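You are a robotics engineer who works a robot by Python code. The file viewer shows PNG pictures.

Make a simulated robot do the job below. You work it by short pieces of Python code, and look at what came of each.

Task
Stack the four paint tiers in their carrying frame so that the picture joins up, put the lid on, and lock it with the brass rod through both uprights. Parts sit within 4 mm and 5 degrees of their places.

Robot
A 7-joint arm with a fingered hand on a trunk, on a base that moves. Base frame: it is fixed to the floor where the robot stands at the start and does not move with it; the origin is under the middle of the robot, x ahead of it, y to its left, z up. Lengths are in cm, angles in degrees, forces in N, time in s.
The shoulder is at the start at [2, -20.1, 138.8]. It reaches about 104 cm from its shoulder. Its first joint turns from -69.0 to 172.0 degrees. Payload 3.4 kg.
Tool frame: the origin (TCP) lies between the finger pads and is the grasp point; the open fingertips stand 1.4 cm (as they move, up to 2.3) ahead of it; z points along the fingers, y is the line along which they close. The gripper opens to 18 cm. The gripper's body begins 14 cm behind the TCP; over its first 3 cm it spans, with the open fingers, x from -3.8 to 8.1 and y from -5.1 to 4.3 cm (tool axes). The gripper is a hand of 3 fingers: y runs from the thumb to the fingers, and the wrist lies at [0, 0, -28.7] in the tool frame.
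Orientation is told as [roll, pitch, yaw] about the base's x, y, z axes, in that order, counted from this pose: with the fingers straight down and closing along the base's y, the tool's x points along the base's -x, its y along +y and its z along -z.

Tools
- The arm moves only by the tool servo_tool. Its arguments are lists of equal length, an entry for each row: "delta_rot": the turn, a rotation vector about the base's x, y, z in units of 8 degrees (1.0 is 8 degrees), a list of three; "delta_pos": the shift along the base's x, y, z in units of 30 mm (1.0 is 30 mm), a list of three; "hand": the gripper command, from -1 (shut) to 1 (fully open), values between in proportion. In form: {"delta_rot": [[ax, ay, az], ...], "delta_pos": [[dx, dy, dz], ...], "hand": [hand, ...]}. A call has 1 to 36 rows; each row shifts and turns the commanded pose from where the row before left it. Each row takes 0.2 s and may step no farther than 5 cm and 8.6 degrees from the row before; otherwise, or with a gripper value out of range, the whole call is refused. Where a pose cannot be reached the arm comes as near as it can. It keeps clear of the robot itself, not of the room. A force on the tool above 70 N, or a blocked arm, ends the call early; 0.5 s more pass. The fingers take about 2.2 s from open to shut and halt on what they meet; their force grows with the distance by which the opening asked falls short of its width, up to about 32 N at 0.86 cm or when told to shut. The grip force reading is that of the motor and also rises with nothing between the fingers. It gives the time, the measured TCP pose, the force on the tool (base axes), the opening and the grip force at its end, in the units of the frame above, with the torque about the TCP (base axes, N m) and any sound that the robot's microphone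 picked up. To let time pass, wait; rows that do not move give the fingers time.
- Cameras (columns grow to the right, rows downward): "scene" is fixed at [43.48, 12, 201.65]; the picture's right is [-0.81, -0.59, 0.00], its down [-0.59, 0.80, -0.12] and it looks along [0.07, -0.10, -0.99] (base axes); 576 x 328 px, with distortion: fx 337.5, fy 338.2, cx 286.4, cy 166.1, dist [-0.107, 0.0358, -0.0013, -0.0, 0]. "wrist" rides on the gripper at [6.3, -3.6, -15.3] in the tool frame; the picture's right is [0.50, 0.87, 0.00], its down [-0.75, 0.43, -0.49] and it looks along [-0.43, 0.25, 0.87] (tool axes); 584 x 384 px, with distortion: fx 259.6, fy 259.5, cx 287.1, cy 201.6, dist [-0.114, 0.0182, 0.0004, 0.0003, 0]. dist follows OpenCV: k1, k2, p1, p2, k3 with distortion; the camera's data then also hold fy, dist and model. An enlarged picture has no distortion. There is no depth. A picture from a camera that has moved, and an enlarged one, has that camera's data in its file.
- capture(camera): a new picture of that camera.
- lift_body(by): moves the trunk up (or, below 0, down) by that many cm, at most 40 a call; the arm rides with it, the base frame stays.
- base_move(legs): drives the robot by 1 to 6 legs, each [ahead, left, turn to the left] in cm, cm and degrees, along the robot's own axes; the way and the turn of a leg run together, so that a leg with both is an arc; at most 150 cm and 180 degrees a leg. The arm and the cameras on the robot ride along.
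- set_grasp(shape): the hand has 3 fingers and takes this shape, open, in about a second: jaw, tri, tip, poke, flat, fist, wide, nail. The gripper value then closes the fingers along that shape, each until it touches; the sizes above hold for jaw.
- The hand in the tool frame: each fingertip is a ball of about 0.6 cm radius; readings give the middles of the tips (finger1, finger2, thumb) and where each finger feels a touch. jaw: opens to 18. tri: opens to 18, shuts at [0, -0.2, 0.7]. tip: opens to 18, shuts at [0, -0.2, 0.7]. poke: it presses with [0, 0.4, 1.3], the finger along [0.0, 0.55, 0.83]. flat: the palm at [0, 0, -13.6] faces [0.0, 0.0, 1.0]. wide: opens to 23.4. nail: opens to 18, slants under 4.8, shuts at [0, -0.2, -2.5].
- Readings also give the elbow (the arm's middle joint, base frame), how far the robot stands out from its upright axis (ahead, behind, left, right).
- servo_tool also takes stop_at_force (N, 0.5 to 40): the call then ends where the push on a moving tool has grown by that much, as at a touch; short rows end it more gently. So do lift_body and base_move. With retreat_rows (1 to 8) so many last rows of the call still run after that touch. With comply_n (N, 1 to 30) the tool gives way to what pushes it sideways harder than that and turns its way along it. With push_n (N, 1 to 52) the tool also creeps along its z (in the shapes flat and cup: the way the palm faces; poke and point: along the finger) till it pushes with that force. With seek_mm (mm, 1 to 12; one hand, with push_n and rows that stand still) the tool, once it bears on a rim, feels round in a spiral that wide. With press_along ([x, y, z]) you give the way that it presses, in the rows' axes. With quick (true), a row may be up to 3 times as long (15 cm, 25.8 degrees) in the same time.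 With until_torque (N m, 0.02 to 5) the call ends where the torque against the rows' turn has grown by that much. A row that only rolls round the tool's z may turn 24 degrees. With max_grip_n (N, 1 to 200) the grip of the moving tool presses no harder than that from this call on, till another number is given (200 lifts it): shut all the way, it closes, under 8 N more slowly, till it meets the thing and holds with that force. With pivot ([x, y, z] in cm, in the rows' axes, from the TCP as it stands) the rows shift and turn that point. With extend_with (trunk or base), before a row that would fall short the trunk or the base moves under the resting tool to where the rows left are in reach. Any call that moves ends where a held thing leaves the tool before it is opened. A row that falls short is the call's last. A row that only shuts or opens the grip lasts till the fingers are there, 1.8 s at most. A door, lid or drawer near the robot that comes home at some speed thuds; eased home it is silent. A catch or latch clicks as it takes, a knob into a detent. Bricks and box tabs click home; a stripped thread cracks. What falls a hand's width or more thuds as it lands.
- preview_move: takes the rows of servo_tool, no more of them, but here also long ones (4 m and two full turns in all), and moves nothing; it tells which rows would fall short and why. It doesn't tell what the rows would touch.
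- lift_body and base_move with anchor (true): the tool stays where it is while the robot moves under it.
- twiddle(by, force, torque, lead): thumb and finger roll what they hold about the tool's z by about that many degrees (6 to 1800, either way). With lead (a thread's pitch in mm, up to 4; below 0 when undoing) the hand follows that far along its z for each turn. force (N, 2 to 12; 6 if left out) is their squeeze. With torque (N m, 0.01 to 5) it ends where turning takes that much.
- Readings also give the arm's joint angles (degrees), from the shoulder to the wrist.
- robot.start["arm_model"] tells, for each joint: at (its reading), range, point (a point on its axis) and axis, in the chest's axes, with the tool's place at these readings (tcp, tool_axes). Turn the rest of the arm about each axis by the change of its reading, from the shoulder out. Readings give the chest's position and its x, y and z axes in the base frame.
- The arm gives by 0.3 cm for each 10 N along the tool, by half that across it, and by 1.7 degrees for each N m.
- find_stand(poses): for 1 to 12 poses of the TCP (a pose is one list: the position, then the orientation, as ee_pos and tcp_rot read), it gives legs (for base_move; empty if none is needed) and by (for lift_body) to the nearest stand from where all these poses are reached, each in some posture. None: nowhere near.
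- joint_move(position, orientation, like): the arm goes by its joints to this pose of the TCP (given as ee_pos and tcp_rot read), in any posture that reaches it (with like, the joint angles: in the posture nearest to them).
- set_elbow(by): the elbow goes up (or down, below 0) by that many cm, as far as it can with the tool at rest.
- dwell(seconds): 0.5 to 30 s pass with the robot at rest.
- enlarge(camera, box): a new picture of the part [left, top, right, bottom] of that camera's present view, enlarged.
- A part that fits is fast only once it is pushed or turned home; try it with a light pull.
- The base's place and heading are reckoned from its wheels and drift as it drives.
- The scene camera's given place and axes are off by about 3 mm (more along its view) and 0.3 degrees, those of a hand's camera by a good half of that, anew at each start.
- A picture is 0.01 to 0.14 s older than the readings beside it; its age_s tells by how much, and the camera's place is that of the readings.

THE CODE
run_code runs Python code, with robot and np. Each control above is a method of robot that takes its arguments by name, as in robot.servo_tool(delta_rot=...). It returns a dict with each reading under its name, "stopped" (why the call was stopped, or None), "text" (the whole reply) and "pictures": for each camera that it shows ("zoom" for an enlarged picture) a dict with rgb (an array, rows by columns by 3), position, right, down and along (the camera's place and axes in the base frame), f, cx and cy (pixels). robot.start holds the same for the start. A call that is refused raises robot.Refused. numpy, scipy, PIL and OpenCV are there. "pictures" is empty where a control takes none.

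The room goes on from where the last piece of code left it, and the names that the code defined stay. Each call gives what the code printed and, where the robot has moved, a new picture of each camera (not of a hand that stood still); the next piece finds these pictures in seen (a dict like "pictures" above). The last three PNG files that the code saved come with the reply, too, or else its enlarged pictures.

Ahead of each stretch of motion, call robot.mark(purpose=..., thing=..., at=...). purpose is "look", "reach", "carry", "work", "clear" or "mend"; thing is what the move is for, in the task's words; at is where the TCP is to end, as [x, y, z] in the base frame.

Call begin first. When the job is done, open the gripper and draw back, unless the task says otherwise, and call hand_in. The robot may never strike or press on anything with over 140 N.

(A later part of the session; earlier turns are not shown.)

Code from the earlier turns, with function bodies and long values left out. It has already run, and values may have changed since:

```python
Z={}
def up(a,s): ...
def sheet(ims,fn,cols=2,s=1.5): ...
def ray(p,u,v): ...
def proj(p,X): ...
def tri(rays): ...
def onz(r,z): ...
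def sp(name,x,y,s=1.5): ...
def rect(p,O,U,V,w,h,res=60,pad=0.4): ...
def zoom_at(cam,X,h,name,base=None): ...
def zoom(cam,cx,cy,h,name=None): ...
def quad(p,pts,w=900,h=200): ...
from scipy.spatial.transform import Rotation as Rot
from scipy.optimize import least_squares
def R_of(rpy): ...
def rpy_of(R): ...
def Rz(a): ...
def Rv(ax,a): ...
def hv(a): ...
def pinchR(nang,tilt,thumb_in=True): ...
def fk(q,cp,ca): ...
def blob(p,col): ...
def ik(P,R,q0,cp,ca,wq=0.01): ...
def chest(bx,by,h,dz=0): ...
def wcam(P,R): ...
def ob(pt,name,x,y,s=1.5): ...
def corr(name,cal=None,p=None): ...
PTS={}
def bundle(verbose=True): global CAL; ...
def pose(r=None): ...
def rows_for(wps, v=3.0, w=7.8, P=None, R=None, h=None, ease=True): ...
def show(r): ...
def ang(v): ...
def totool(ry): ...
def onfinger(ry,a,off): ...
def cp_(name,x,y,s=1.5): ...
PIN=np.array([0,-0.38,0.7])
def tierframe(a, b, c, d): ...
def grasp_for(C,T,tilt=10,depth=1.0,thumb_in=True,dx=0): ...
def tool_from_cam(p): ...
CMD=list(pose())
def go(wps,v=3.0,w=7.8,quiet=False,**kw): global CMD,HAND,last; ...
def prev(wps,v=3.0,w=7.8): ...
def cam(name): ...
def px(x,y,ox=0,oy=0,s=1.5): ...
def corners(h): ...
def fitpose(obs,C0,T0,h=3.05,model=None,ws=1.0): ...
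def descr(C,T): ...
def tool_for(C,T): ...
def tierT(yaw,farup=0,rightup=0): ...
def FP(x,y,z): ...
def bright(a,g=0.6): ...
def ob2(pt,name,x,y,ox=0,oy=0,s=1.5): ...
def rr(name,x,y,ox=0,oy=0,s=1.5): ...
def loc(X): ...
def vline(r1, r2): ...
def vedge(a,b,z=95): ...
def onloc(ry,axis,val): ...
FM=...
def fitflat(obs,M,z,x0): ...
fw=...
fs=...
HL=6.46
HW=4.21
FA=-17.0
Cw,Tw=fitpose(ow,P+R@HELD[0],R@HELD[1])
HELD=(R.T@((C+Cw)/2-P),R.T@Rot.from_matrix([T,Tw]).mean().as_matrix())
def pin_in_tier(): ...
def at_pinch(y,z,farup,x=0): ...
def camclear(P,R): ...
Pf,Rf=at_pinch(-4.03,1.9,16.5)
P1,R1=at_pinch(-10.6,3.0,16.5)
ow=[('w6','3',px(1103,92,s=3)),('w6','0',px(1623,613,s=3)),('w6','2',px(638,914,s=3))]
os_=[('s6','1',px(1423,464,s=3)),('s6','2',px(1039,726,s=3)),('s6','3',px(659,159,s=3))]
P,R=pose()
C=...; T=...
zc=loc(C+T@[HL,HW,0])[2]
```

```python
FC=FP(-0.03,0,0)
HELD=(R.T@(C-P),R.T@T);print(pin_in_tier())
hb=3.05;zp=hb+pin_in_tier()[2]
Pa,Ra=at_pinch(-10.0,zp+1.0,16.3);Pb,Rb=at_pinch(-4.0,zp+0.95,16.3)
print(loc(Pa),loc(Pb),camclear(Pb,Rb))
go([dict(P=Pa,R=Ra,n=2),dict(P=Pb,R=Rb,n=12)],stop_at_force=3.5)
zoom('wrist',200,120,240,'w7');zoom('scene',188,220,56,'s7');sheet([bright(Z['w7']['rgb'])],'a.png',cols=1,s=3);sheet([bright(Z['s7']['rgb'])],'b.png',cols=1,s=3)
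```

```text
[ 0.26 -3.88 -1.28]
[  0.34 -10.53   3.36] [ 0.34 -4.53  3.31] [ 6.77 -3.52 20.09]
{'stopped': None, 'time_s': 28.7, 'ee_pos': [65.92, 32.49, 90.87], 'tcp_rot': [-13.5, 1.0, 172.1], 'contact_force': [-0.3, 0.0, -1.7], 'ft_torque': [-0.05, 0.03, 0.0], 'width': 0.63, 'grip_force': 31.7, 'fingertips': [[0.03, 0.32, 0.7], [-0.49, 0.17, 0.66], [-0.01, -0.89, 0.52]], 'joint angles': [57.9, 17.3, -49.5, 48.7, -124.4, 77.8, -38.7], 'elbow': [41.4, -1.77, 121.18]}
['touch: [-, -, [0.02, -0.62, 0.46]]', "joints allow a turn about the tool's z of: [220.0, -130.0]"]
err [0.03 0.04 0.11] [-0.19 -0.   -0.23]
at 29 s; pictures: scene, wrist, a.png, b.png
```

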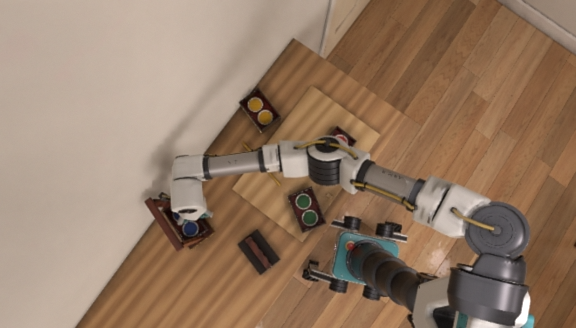

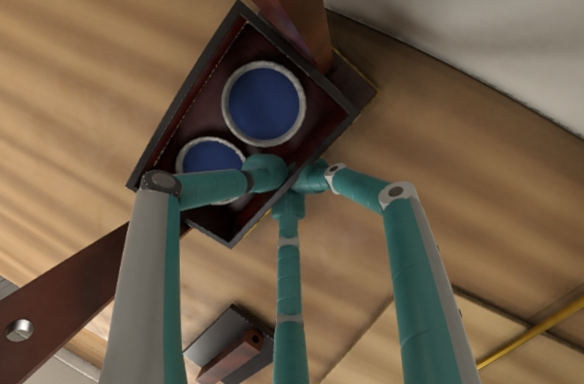

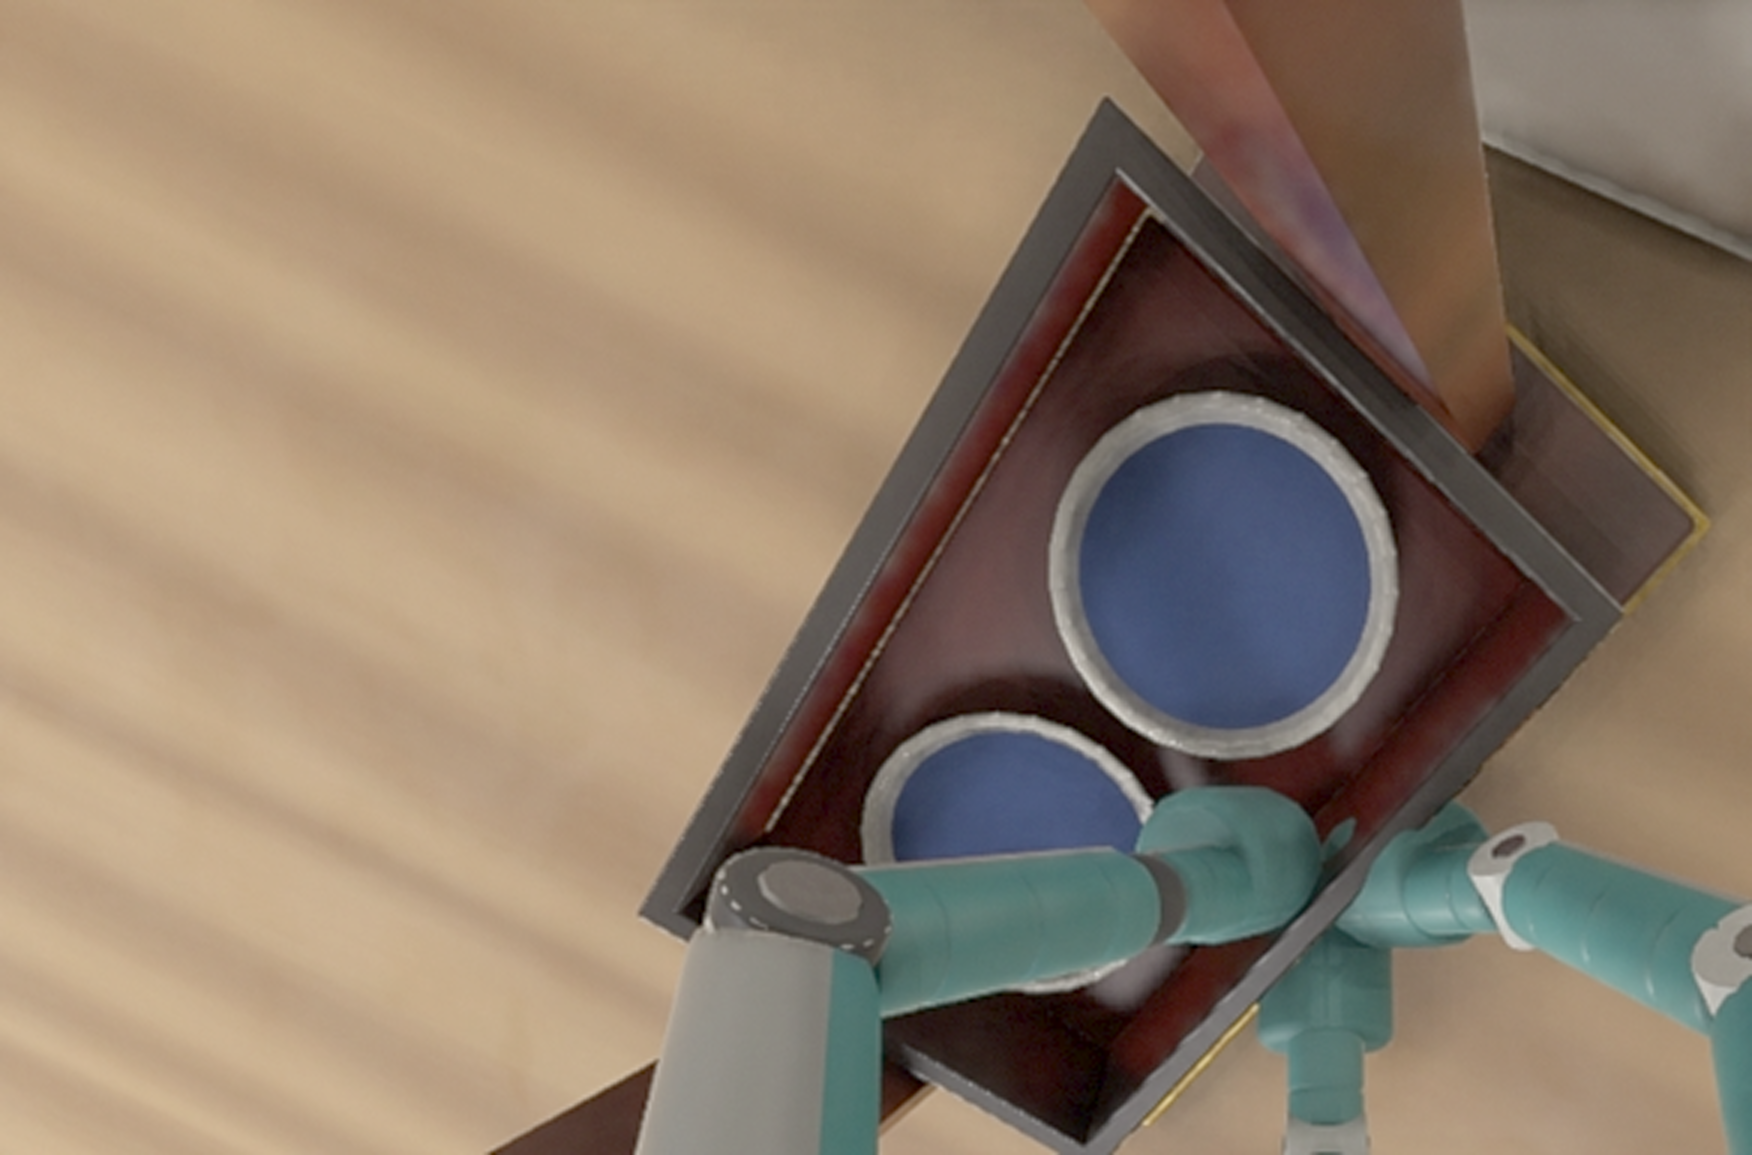

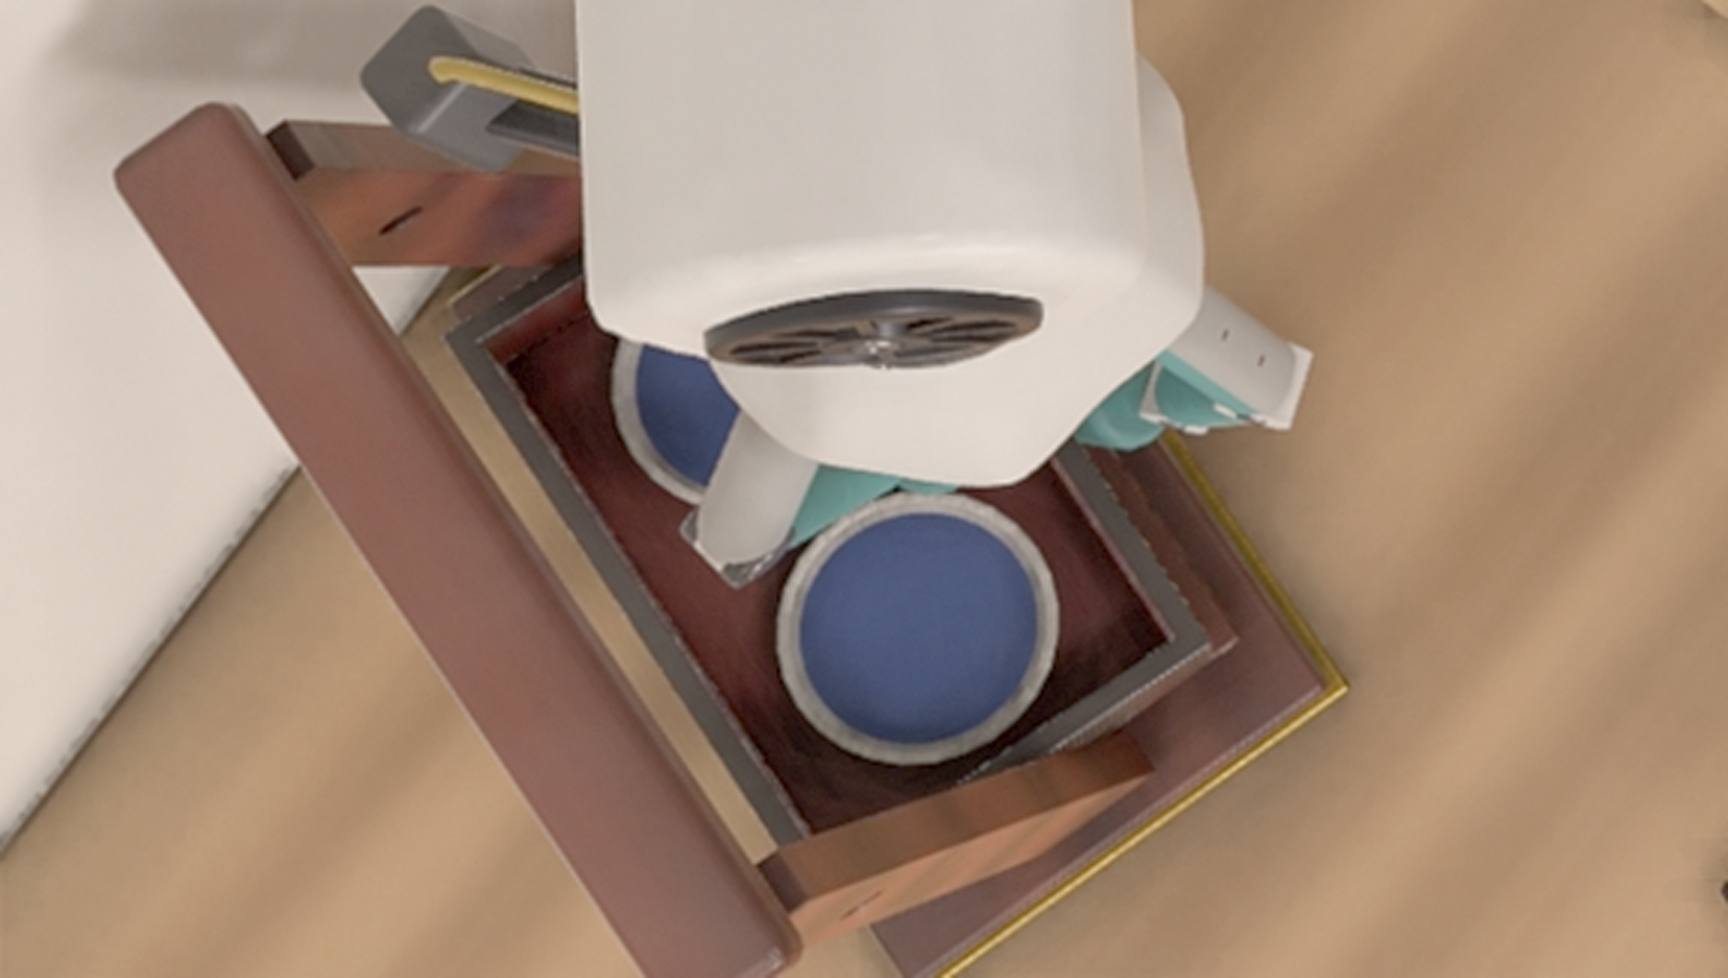

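```python
ow=[('w7','3',px(1104,93,s=3)),('w7','0',px(1623,613,s=3)),('w7','2',px(638,914,s=3))]
os_=[('s7','1',px(1211,645,s=3)),('s7','3',px(443,338,s=3))]
P,R=pose();C,T=fitpose(ow+os_,P+R@HELD[0],R@HELD[1]);print(descr(C,T),loc(C),'near wall centre',loc(C+T@[0,-3.98,-1.28]))
print('hole',onloc(ray(corr('w7',p=seen['wrist']),19,329),0,-6.63))
Pc,Rc=at_pinch(-4.0,zp+0.0,16.3)
go([dict(P=Pc,R=Rc,n=4)],stop_at_force=3)
go([dict(n=3)],max_grip_n=14)
go([dict(n=4)],max_grip_n=6)
zoom('wrist',200,120,240,'w8');zoom('scene',188,220,56,'s8');sheet([bright(Z['w8']['rgb'])],'a.png',cols=1,s=3);sheet([bright(Z['s8']['rgb'])],'b.png',cols=1,s=3)
```

```text
fit rms 0.087 max 0.166
C [66.82 36.44 92.25] yaw -17.6  far-up 17.8  right-up 0.5 [ 0.06 -0.45  4.8 ] near wall centre [ 0.04 -3.84  2.36]
hole [-6.63  0.22 15.26]
{'stopped': "stopped in row 4: the force on the tool changed by as much as was asked; the commanded pose now lies on the row's line, as far along as the tool got", 'time_s': 30.3, 'ee_pos': [65.97, 32.4, 90.16], 'tcp_rot': [-13.6, 1.0, 172.1], 'contact_force': [0.0, -0.4, -0.2], 'ft_torque': [-0.03, 0.0, 0.01], 'width': 0.64, 'grip_force': 32.1, 'fingertips': [[0.03, 0.32, 0.7], [-0.49, 0.17, 0.66], [-0.01, -0.89, 0.52]], 'joint angles': [57.7, 17.0, -49.6, 47.9, -124.4, 77.1, -39.1], 'elbow': [41.53, -2.05, 120.28]}
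['touch: [-, -, [0.05, -0.56, 0.51]]', "joints allow a turn about the tool's z of: [220.0, -130.0]", "stopped in row 4: the force on the tool changed by as much as was asked; the commanded pose now lies on the row's line, as far along as the tool got"]
err [0. 0. 0.] [0. 0. 0.]
{'stopped': None, 'time_s': 31.5, 'ee_pos': [66.03, 32.4, 90.22], 'tcp_rot': [-13.6, 1.0, 172.1], 'contact_force': [0.7, -0.4, -0.5], 'ft_torque': [0.0, 0.02, -0.01], 'width': 0.6, 'grip_force': 15.0, 'fingertips': [[0.24, 0.31, 0.69], [-0.46, 0.11, 0.68], [0.04, -1.03, 0.58]], 'joint angles': [57.7, 17.1, -49.6, 47.9, -124.4, 77.1, -39.1], 'elbow': [41.53, -2.05, 120.28]}
['mean force: [0.01, 0.53, -0.17]', 'touch: [-, -, [-0.17, -0.69, 0.57]]', "joints allow a turn about the tool's z of: [220.0, -130.0]"]
err [0.06 0.   0.06] [0. 0. 0.]
{'stopped': None, 'time_s': 33.0, 'ee_pos': [66.04, 32.36, 90.23], 'tcp_rot': [-13.6, 1.0, 172.1], 'contact_force': [0.9, 0.6, 1.0], 'ft_torque': [-0.05, 0.02, -0.04], 'width': 0.6, 'grip_force': 6.1, 'fingertips': [[0.1, 0.16, 0.65], [-0.61, 0.12, 0.71], [0.02, -1.34, 0.69]], 'joint angles': [57.7, 17.1, -49.6, 48.0, -124.4, 77.1, -39.1], 'elbow': [41.3, -1.56, 120.73]}
['mean force: [0.52, 0.7, 1.02]', 'touch: [-, -, [-0.05, -0.88, 0.6]]', "joints allow a turn about the tool's z of: [220.0, -130.0]"]
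err [ 0.07 -0.04  0.07] [0. 0. 0.]
at 33 s; pictures: scene, wrist, a.png, b.png
```

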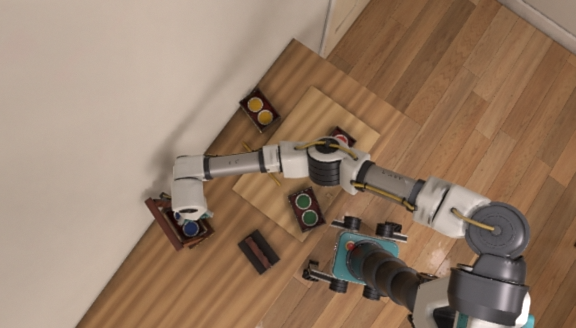

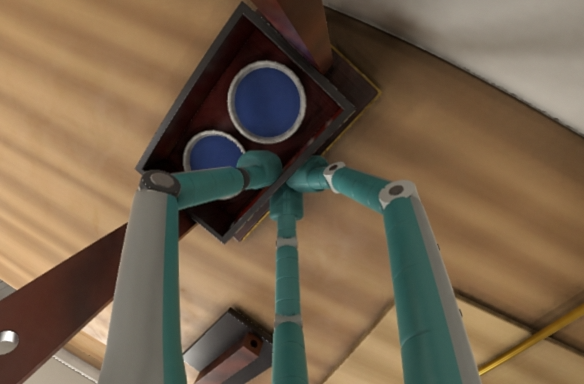

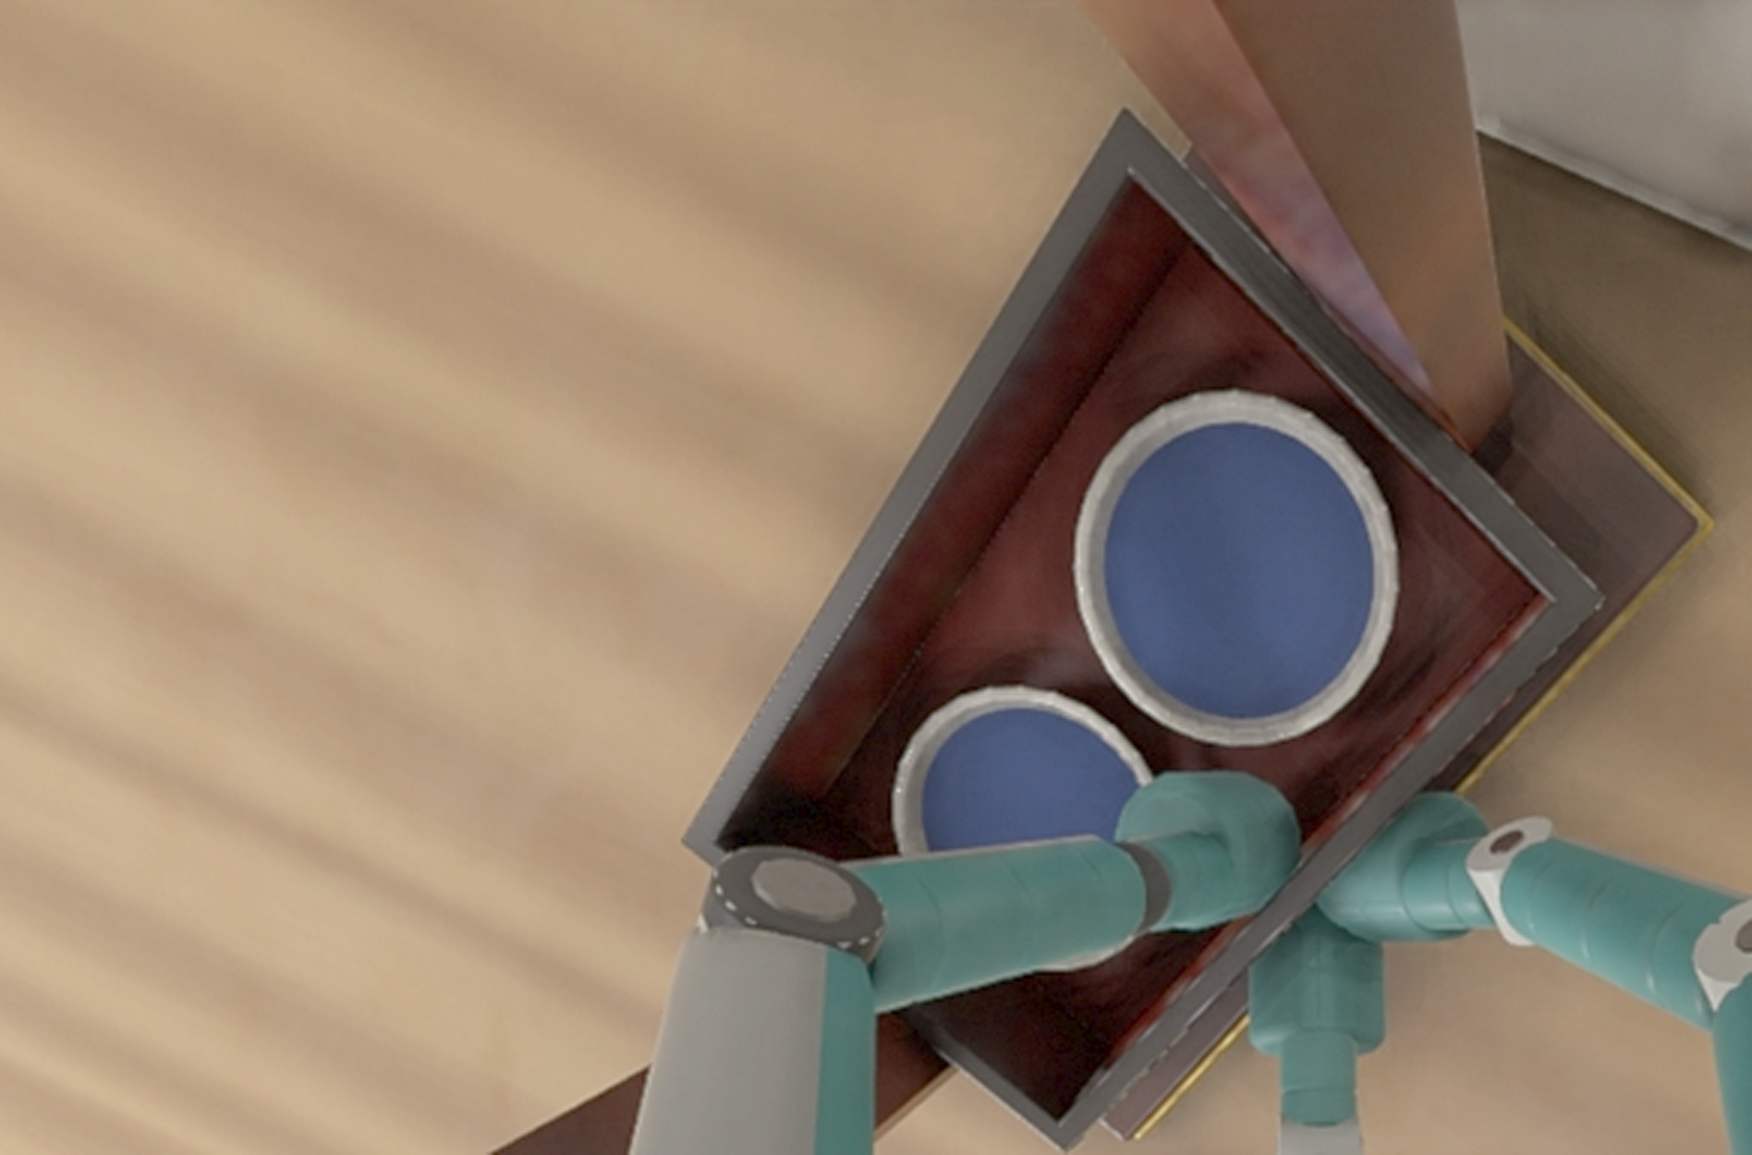

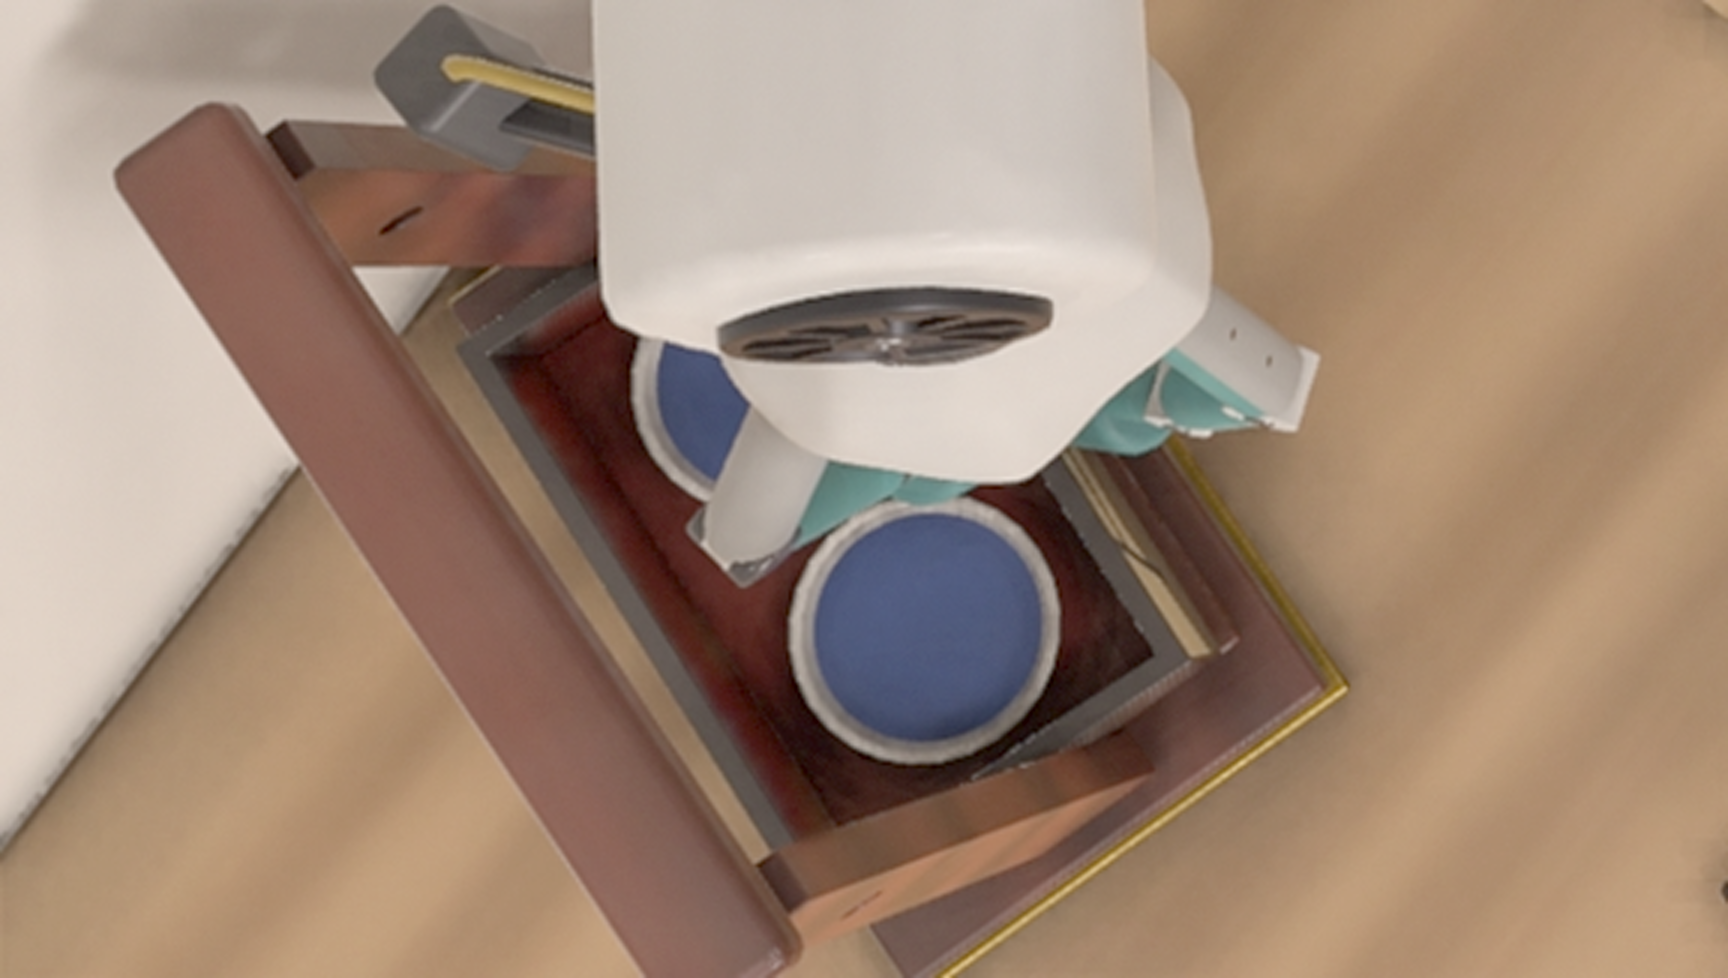

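```python
ow=[('w8','3',px(1125,105,s=3)),('w8','0',px(1605,600,s=3)),('w8','2',px(680,842,s=3)),('w8','1',px(1066,1153,s=3))]
os_=[('s8','1',px(1193,658,s=3)),('s8','3',px(455,348,s=3)),('s8','b1',px(1218,651,s=3))]
P,R=pose()
for o in (ow,ow+os_):
    C,T=fitpose(o,C,T);print(descr(C,T),loc(C),'near bottom',loc(C+T@[0,-HW,-hb]),'far bottom',loc(C+T@[0,HW,-hb]))
print('scene b1 at z=0.1',onloc(rr('s8',1218,651,s=3),2,0.1),'A',onloc(rr('s8',1241,641,s=3),2,0))
print('wrist trim B',onloc(rr('w8',1715,525,s=3),2,-1.3),onloc(rr('w7',1712,524,s=3),2,-1.3),onloc(rr('w6',1421,254,s=3),2,-1.3))
print('hand',loc(P))
```

```text
fit rms 0.005 max 0.008
C [67.03 36.84 90.83] yaw -18.8  far-up 3.6  right-up 0.1 [ 0.14 -0.    3.38] near bottom [ 0.02 -4.01  0.07] far bottom [0.28 4.39 0.6 ]
fit rms 0.027 max 0.062
C [67.02 36.85 90.82] yaw -18.7  far-up 3.5  right-up 0.2 [0.14 0.01 3.37] near bottom [ 0.03 -4.    0.07] far bottom [0.27 4.4  0.59]
scene b1 at z=0.1 [-6.38 -3.8   0.1 ] A [-6.48 -4.25  0.  ]
wrist trim B [ 8.55 -5.16 -1.3 ] [ 8.6  -4.95 -1.3 ] [ 8.52 -5.02 -1.3 ]
hand [ 0.51 -4.57  2.78]
at 33 s; pictures: none, as the robot has not moved
```

```python
def FV(x,y,z): return Rz(FA)@np.array([x,y,z],float)
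go([dict(P=CMD[0]+FV(-0.05,-0.28,-0.08),R=Rz(1.5)@CMD[1],n=3),dict(n=1)])
zoom('wrist',200,120,240,'w9');zoom('scene',188,220,56,'s9');sheet([bright(Z['w9']['rgb'])],'a.png',cols=1,s=3);sheet([bright(Z['s9']['rgb'])],'b.png',cols=1,s=3)
```

```text
{'stopped': None, 'time_s': 34.1, 'ee_pos': [65.8, 32.17, 90.25], 'tcp_rot': [-13.8, 1.1, 173.6], 'contact_force': [2.8, 1.3, 2.7], 'ft_torque': [0.03, -0.04, 0.0], 'width': 0.52, 'grip_force': 6.1, 'fingertips': [[0.1, 0.16, 0.65], [-0.62, -0.06, 0.61], [0.02, -1.34, 0.69]], 'joint angles': [57.6, 17.5, -49.6, 48.1, -123.8, 77.1, -40.8], 'elbow': [41.31, -1.99, 120.42]}
['touch: [-, -, [-0.06, -0.97, 0.65]]', "joints allow a turn about the tool's z of: [220.0, -130.0]"]
err [-0.04  0.02  0.17] [ 0.19 -0.12  0.  ]
at 34 s; pictures: scene, wrist, a.png, b.png
```

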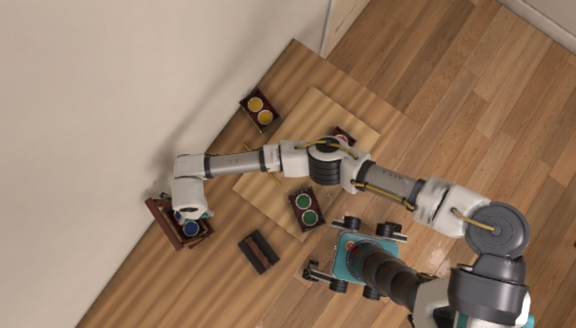

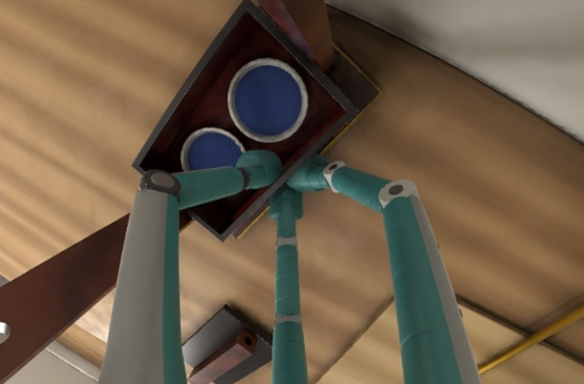

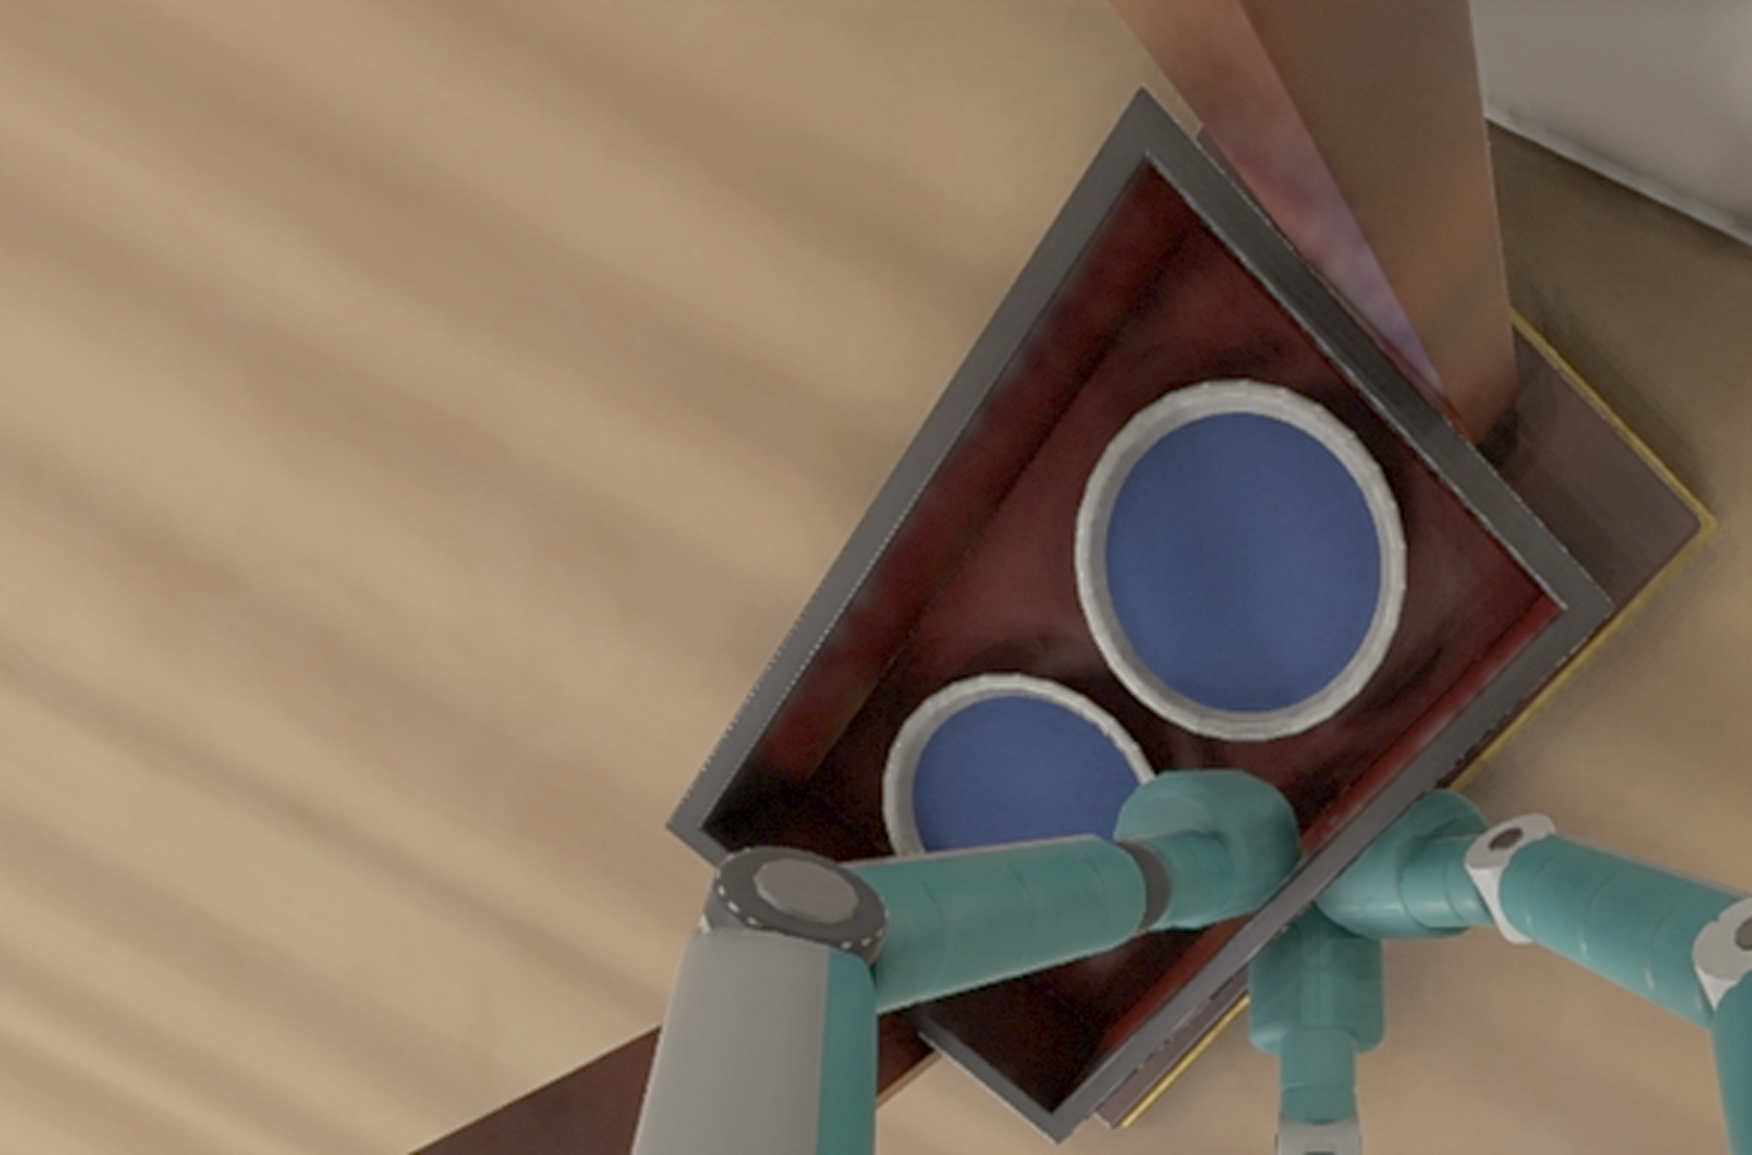

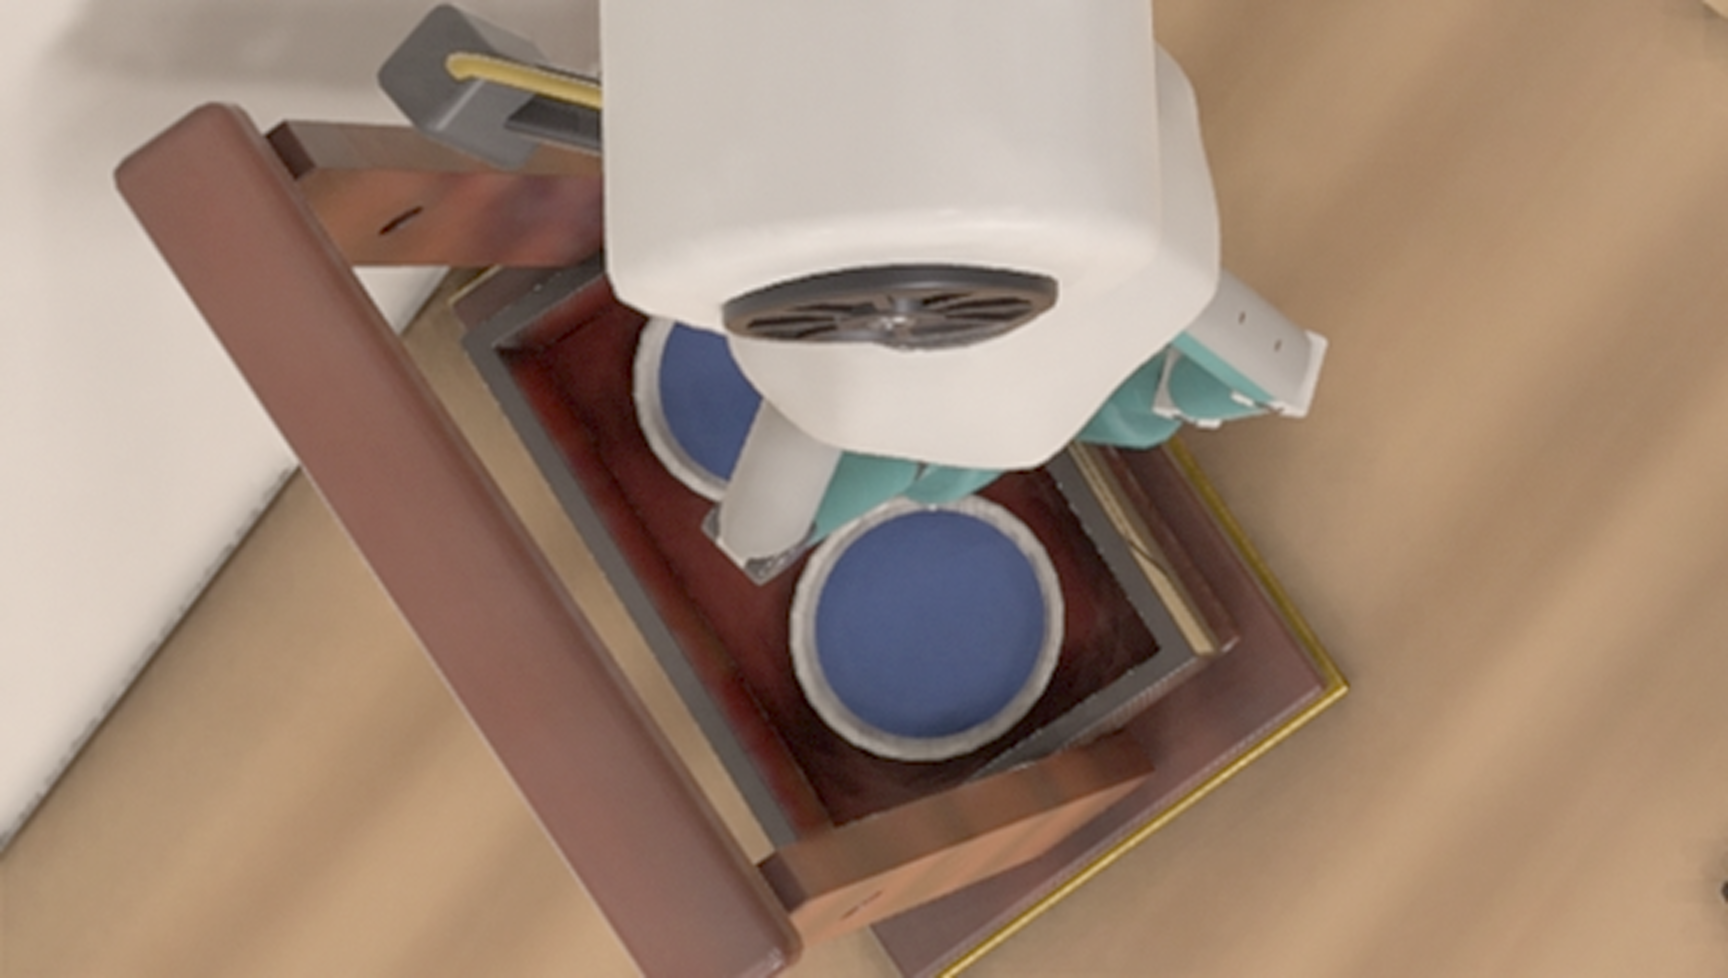

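```python
ow=[('w9','3',px(1142,85,s=3)),('w9','0',px(1616,606,s=3)),('w9','2',px(665,827,s=3)),('w9','1',px(1058,1145,s=3))]
os_=[('s9','1',px(1198,653,s=3)),('s9','3',px(462,340,s=3)),('s9','b1',px(1221,649,s=3))]
def report(C,T,h):
    print(descr(C,T),'| frame',loc(C));print('  bottom corners',[loc(C+T@[x*HL,y*HW,-h]).round(2).tolist() for x,y in[(-1,-1),(1,-1),(1,1),(-1,1)]])
for o in (ow,ow+os_):
    C,T=fitpose(o,C,T);report(C,T,hb)
go([dict(P=CMD[0]+FV(0.05,-0.05,0.25),n=2),dict(P=CMD[0]+FV(0.05,-0.2,0.25),n=2)])
zoom('wrist',200,120,240,'w10');zoom('scene',188,220,56,'s10');sheet([bright(Z['w10']['rgb'])],'a.png',cols=1,s=3);sheet([bright(Z['s10']['rgb'])],'b.png',cols=1,s=3)
```

```text
fit rms 0.007 max 0.013
C [66.98 36.64 91.15] yaw -18.9  far-up 5.5  right-up -0.2 | frame [ 0.15 -0.2   3.7 ]
  bottom corners [[-6.45, -3.88, 0.28], [6.46, -4.31, 0.23], [6.75, 4.07, 1.05], [-6.16, 4.5, 1.09]]
fit rms 0.036 max 0.093
C [66.97 36.65 91.13] yaw -18.8  far-up 5.3  right-up -0.3 | frame [ 0.14 -0.2   3.68]
  bottom corners [[-6.45, -3.9, 0.29], [6.46, -4.31, 0.21], [6.73, 4.07, 0.99], [-6.19, 4.48, 1.07]]
{'stopped': None, 'time_s': 35.3, 'ee_pos': [65.71, 31.94, 90.27], 'tcp_rot': [-13.7, 1.0, 173.6], 'contact_force': [1.2, 1.9, 0.6], 'ft_torque': [0.02, -0.02, -0.01], 'width': 0.49, 'grip_force': 5.8, 'fingertips': [[0.29, 0.24, 0.77], [-0.62, -0.06, 0.61], [0.02, -1.34, 0.69]], 'joint angles': [57.4, 17.8, -49.6, 48.7, -123.7, 77.4, -40.6], 'elbow': [41.12, -2.12, 120.81]}
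['touch: [-, -, [-0.08, -0.9, 0.68]]', "joints allow a turn about the tool's z of: [220.0, -130.0]"]
err [-0.12 -0.   -0.06] [ 0.1  -0.01  0.  ]
at 35 s; pictures: scene, wrist, a.png, b.png
```

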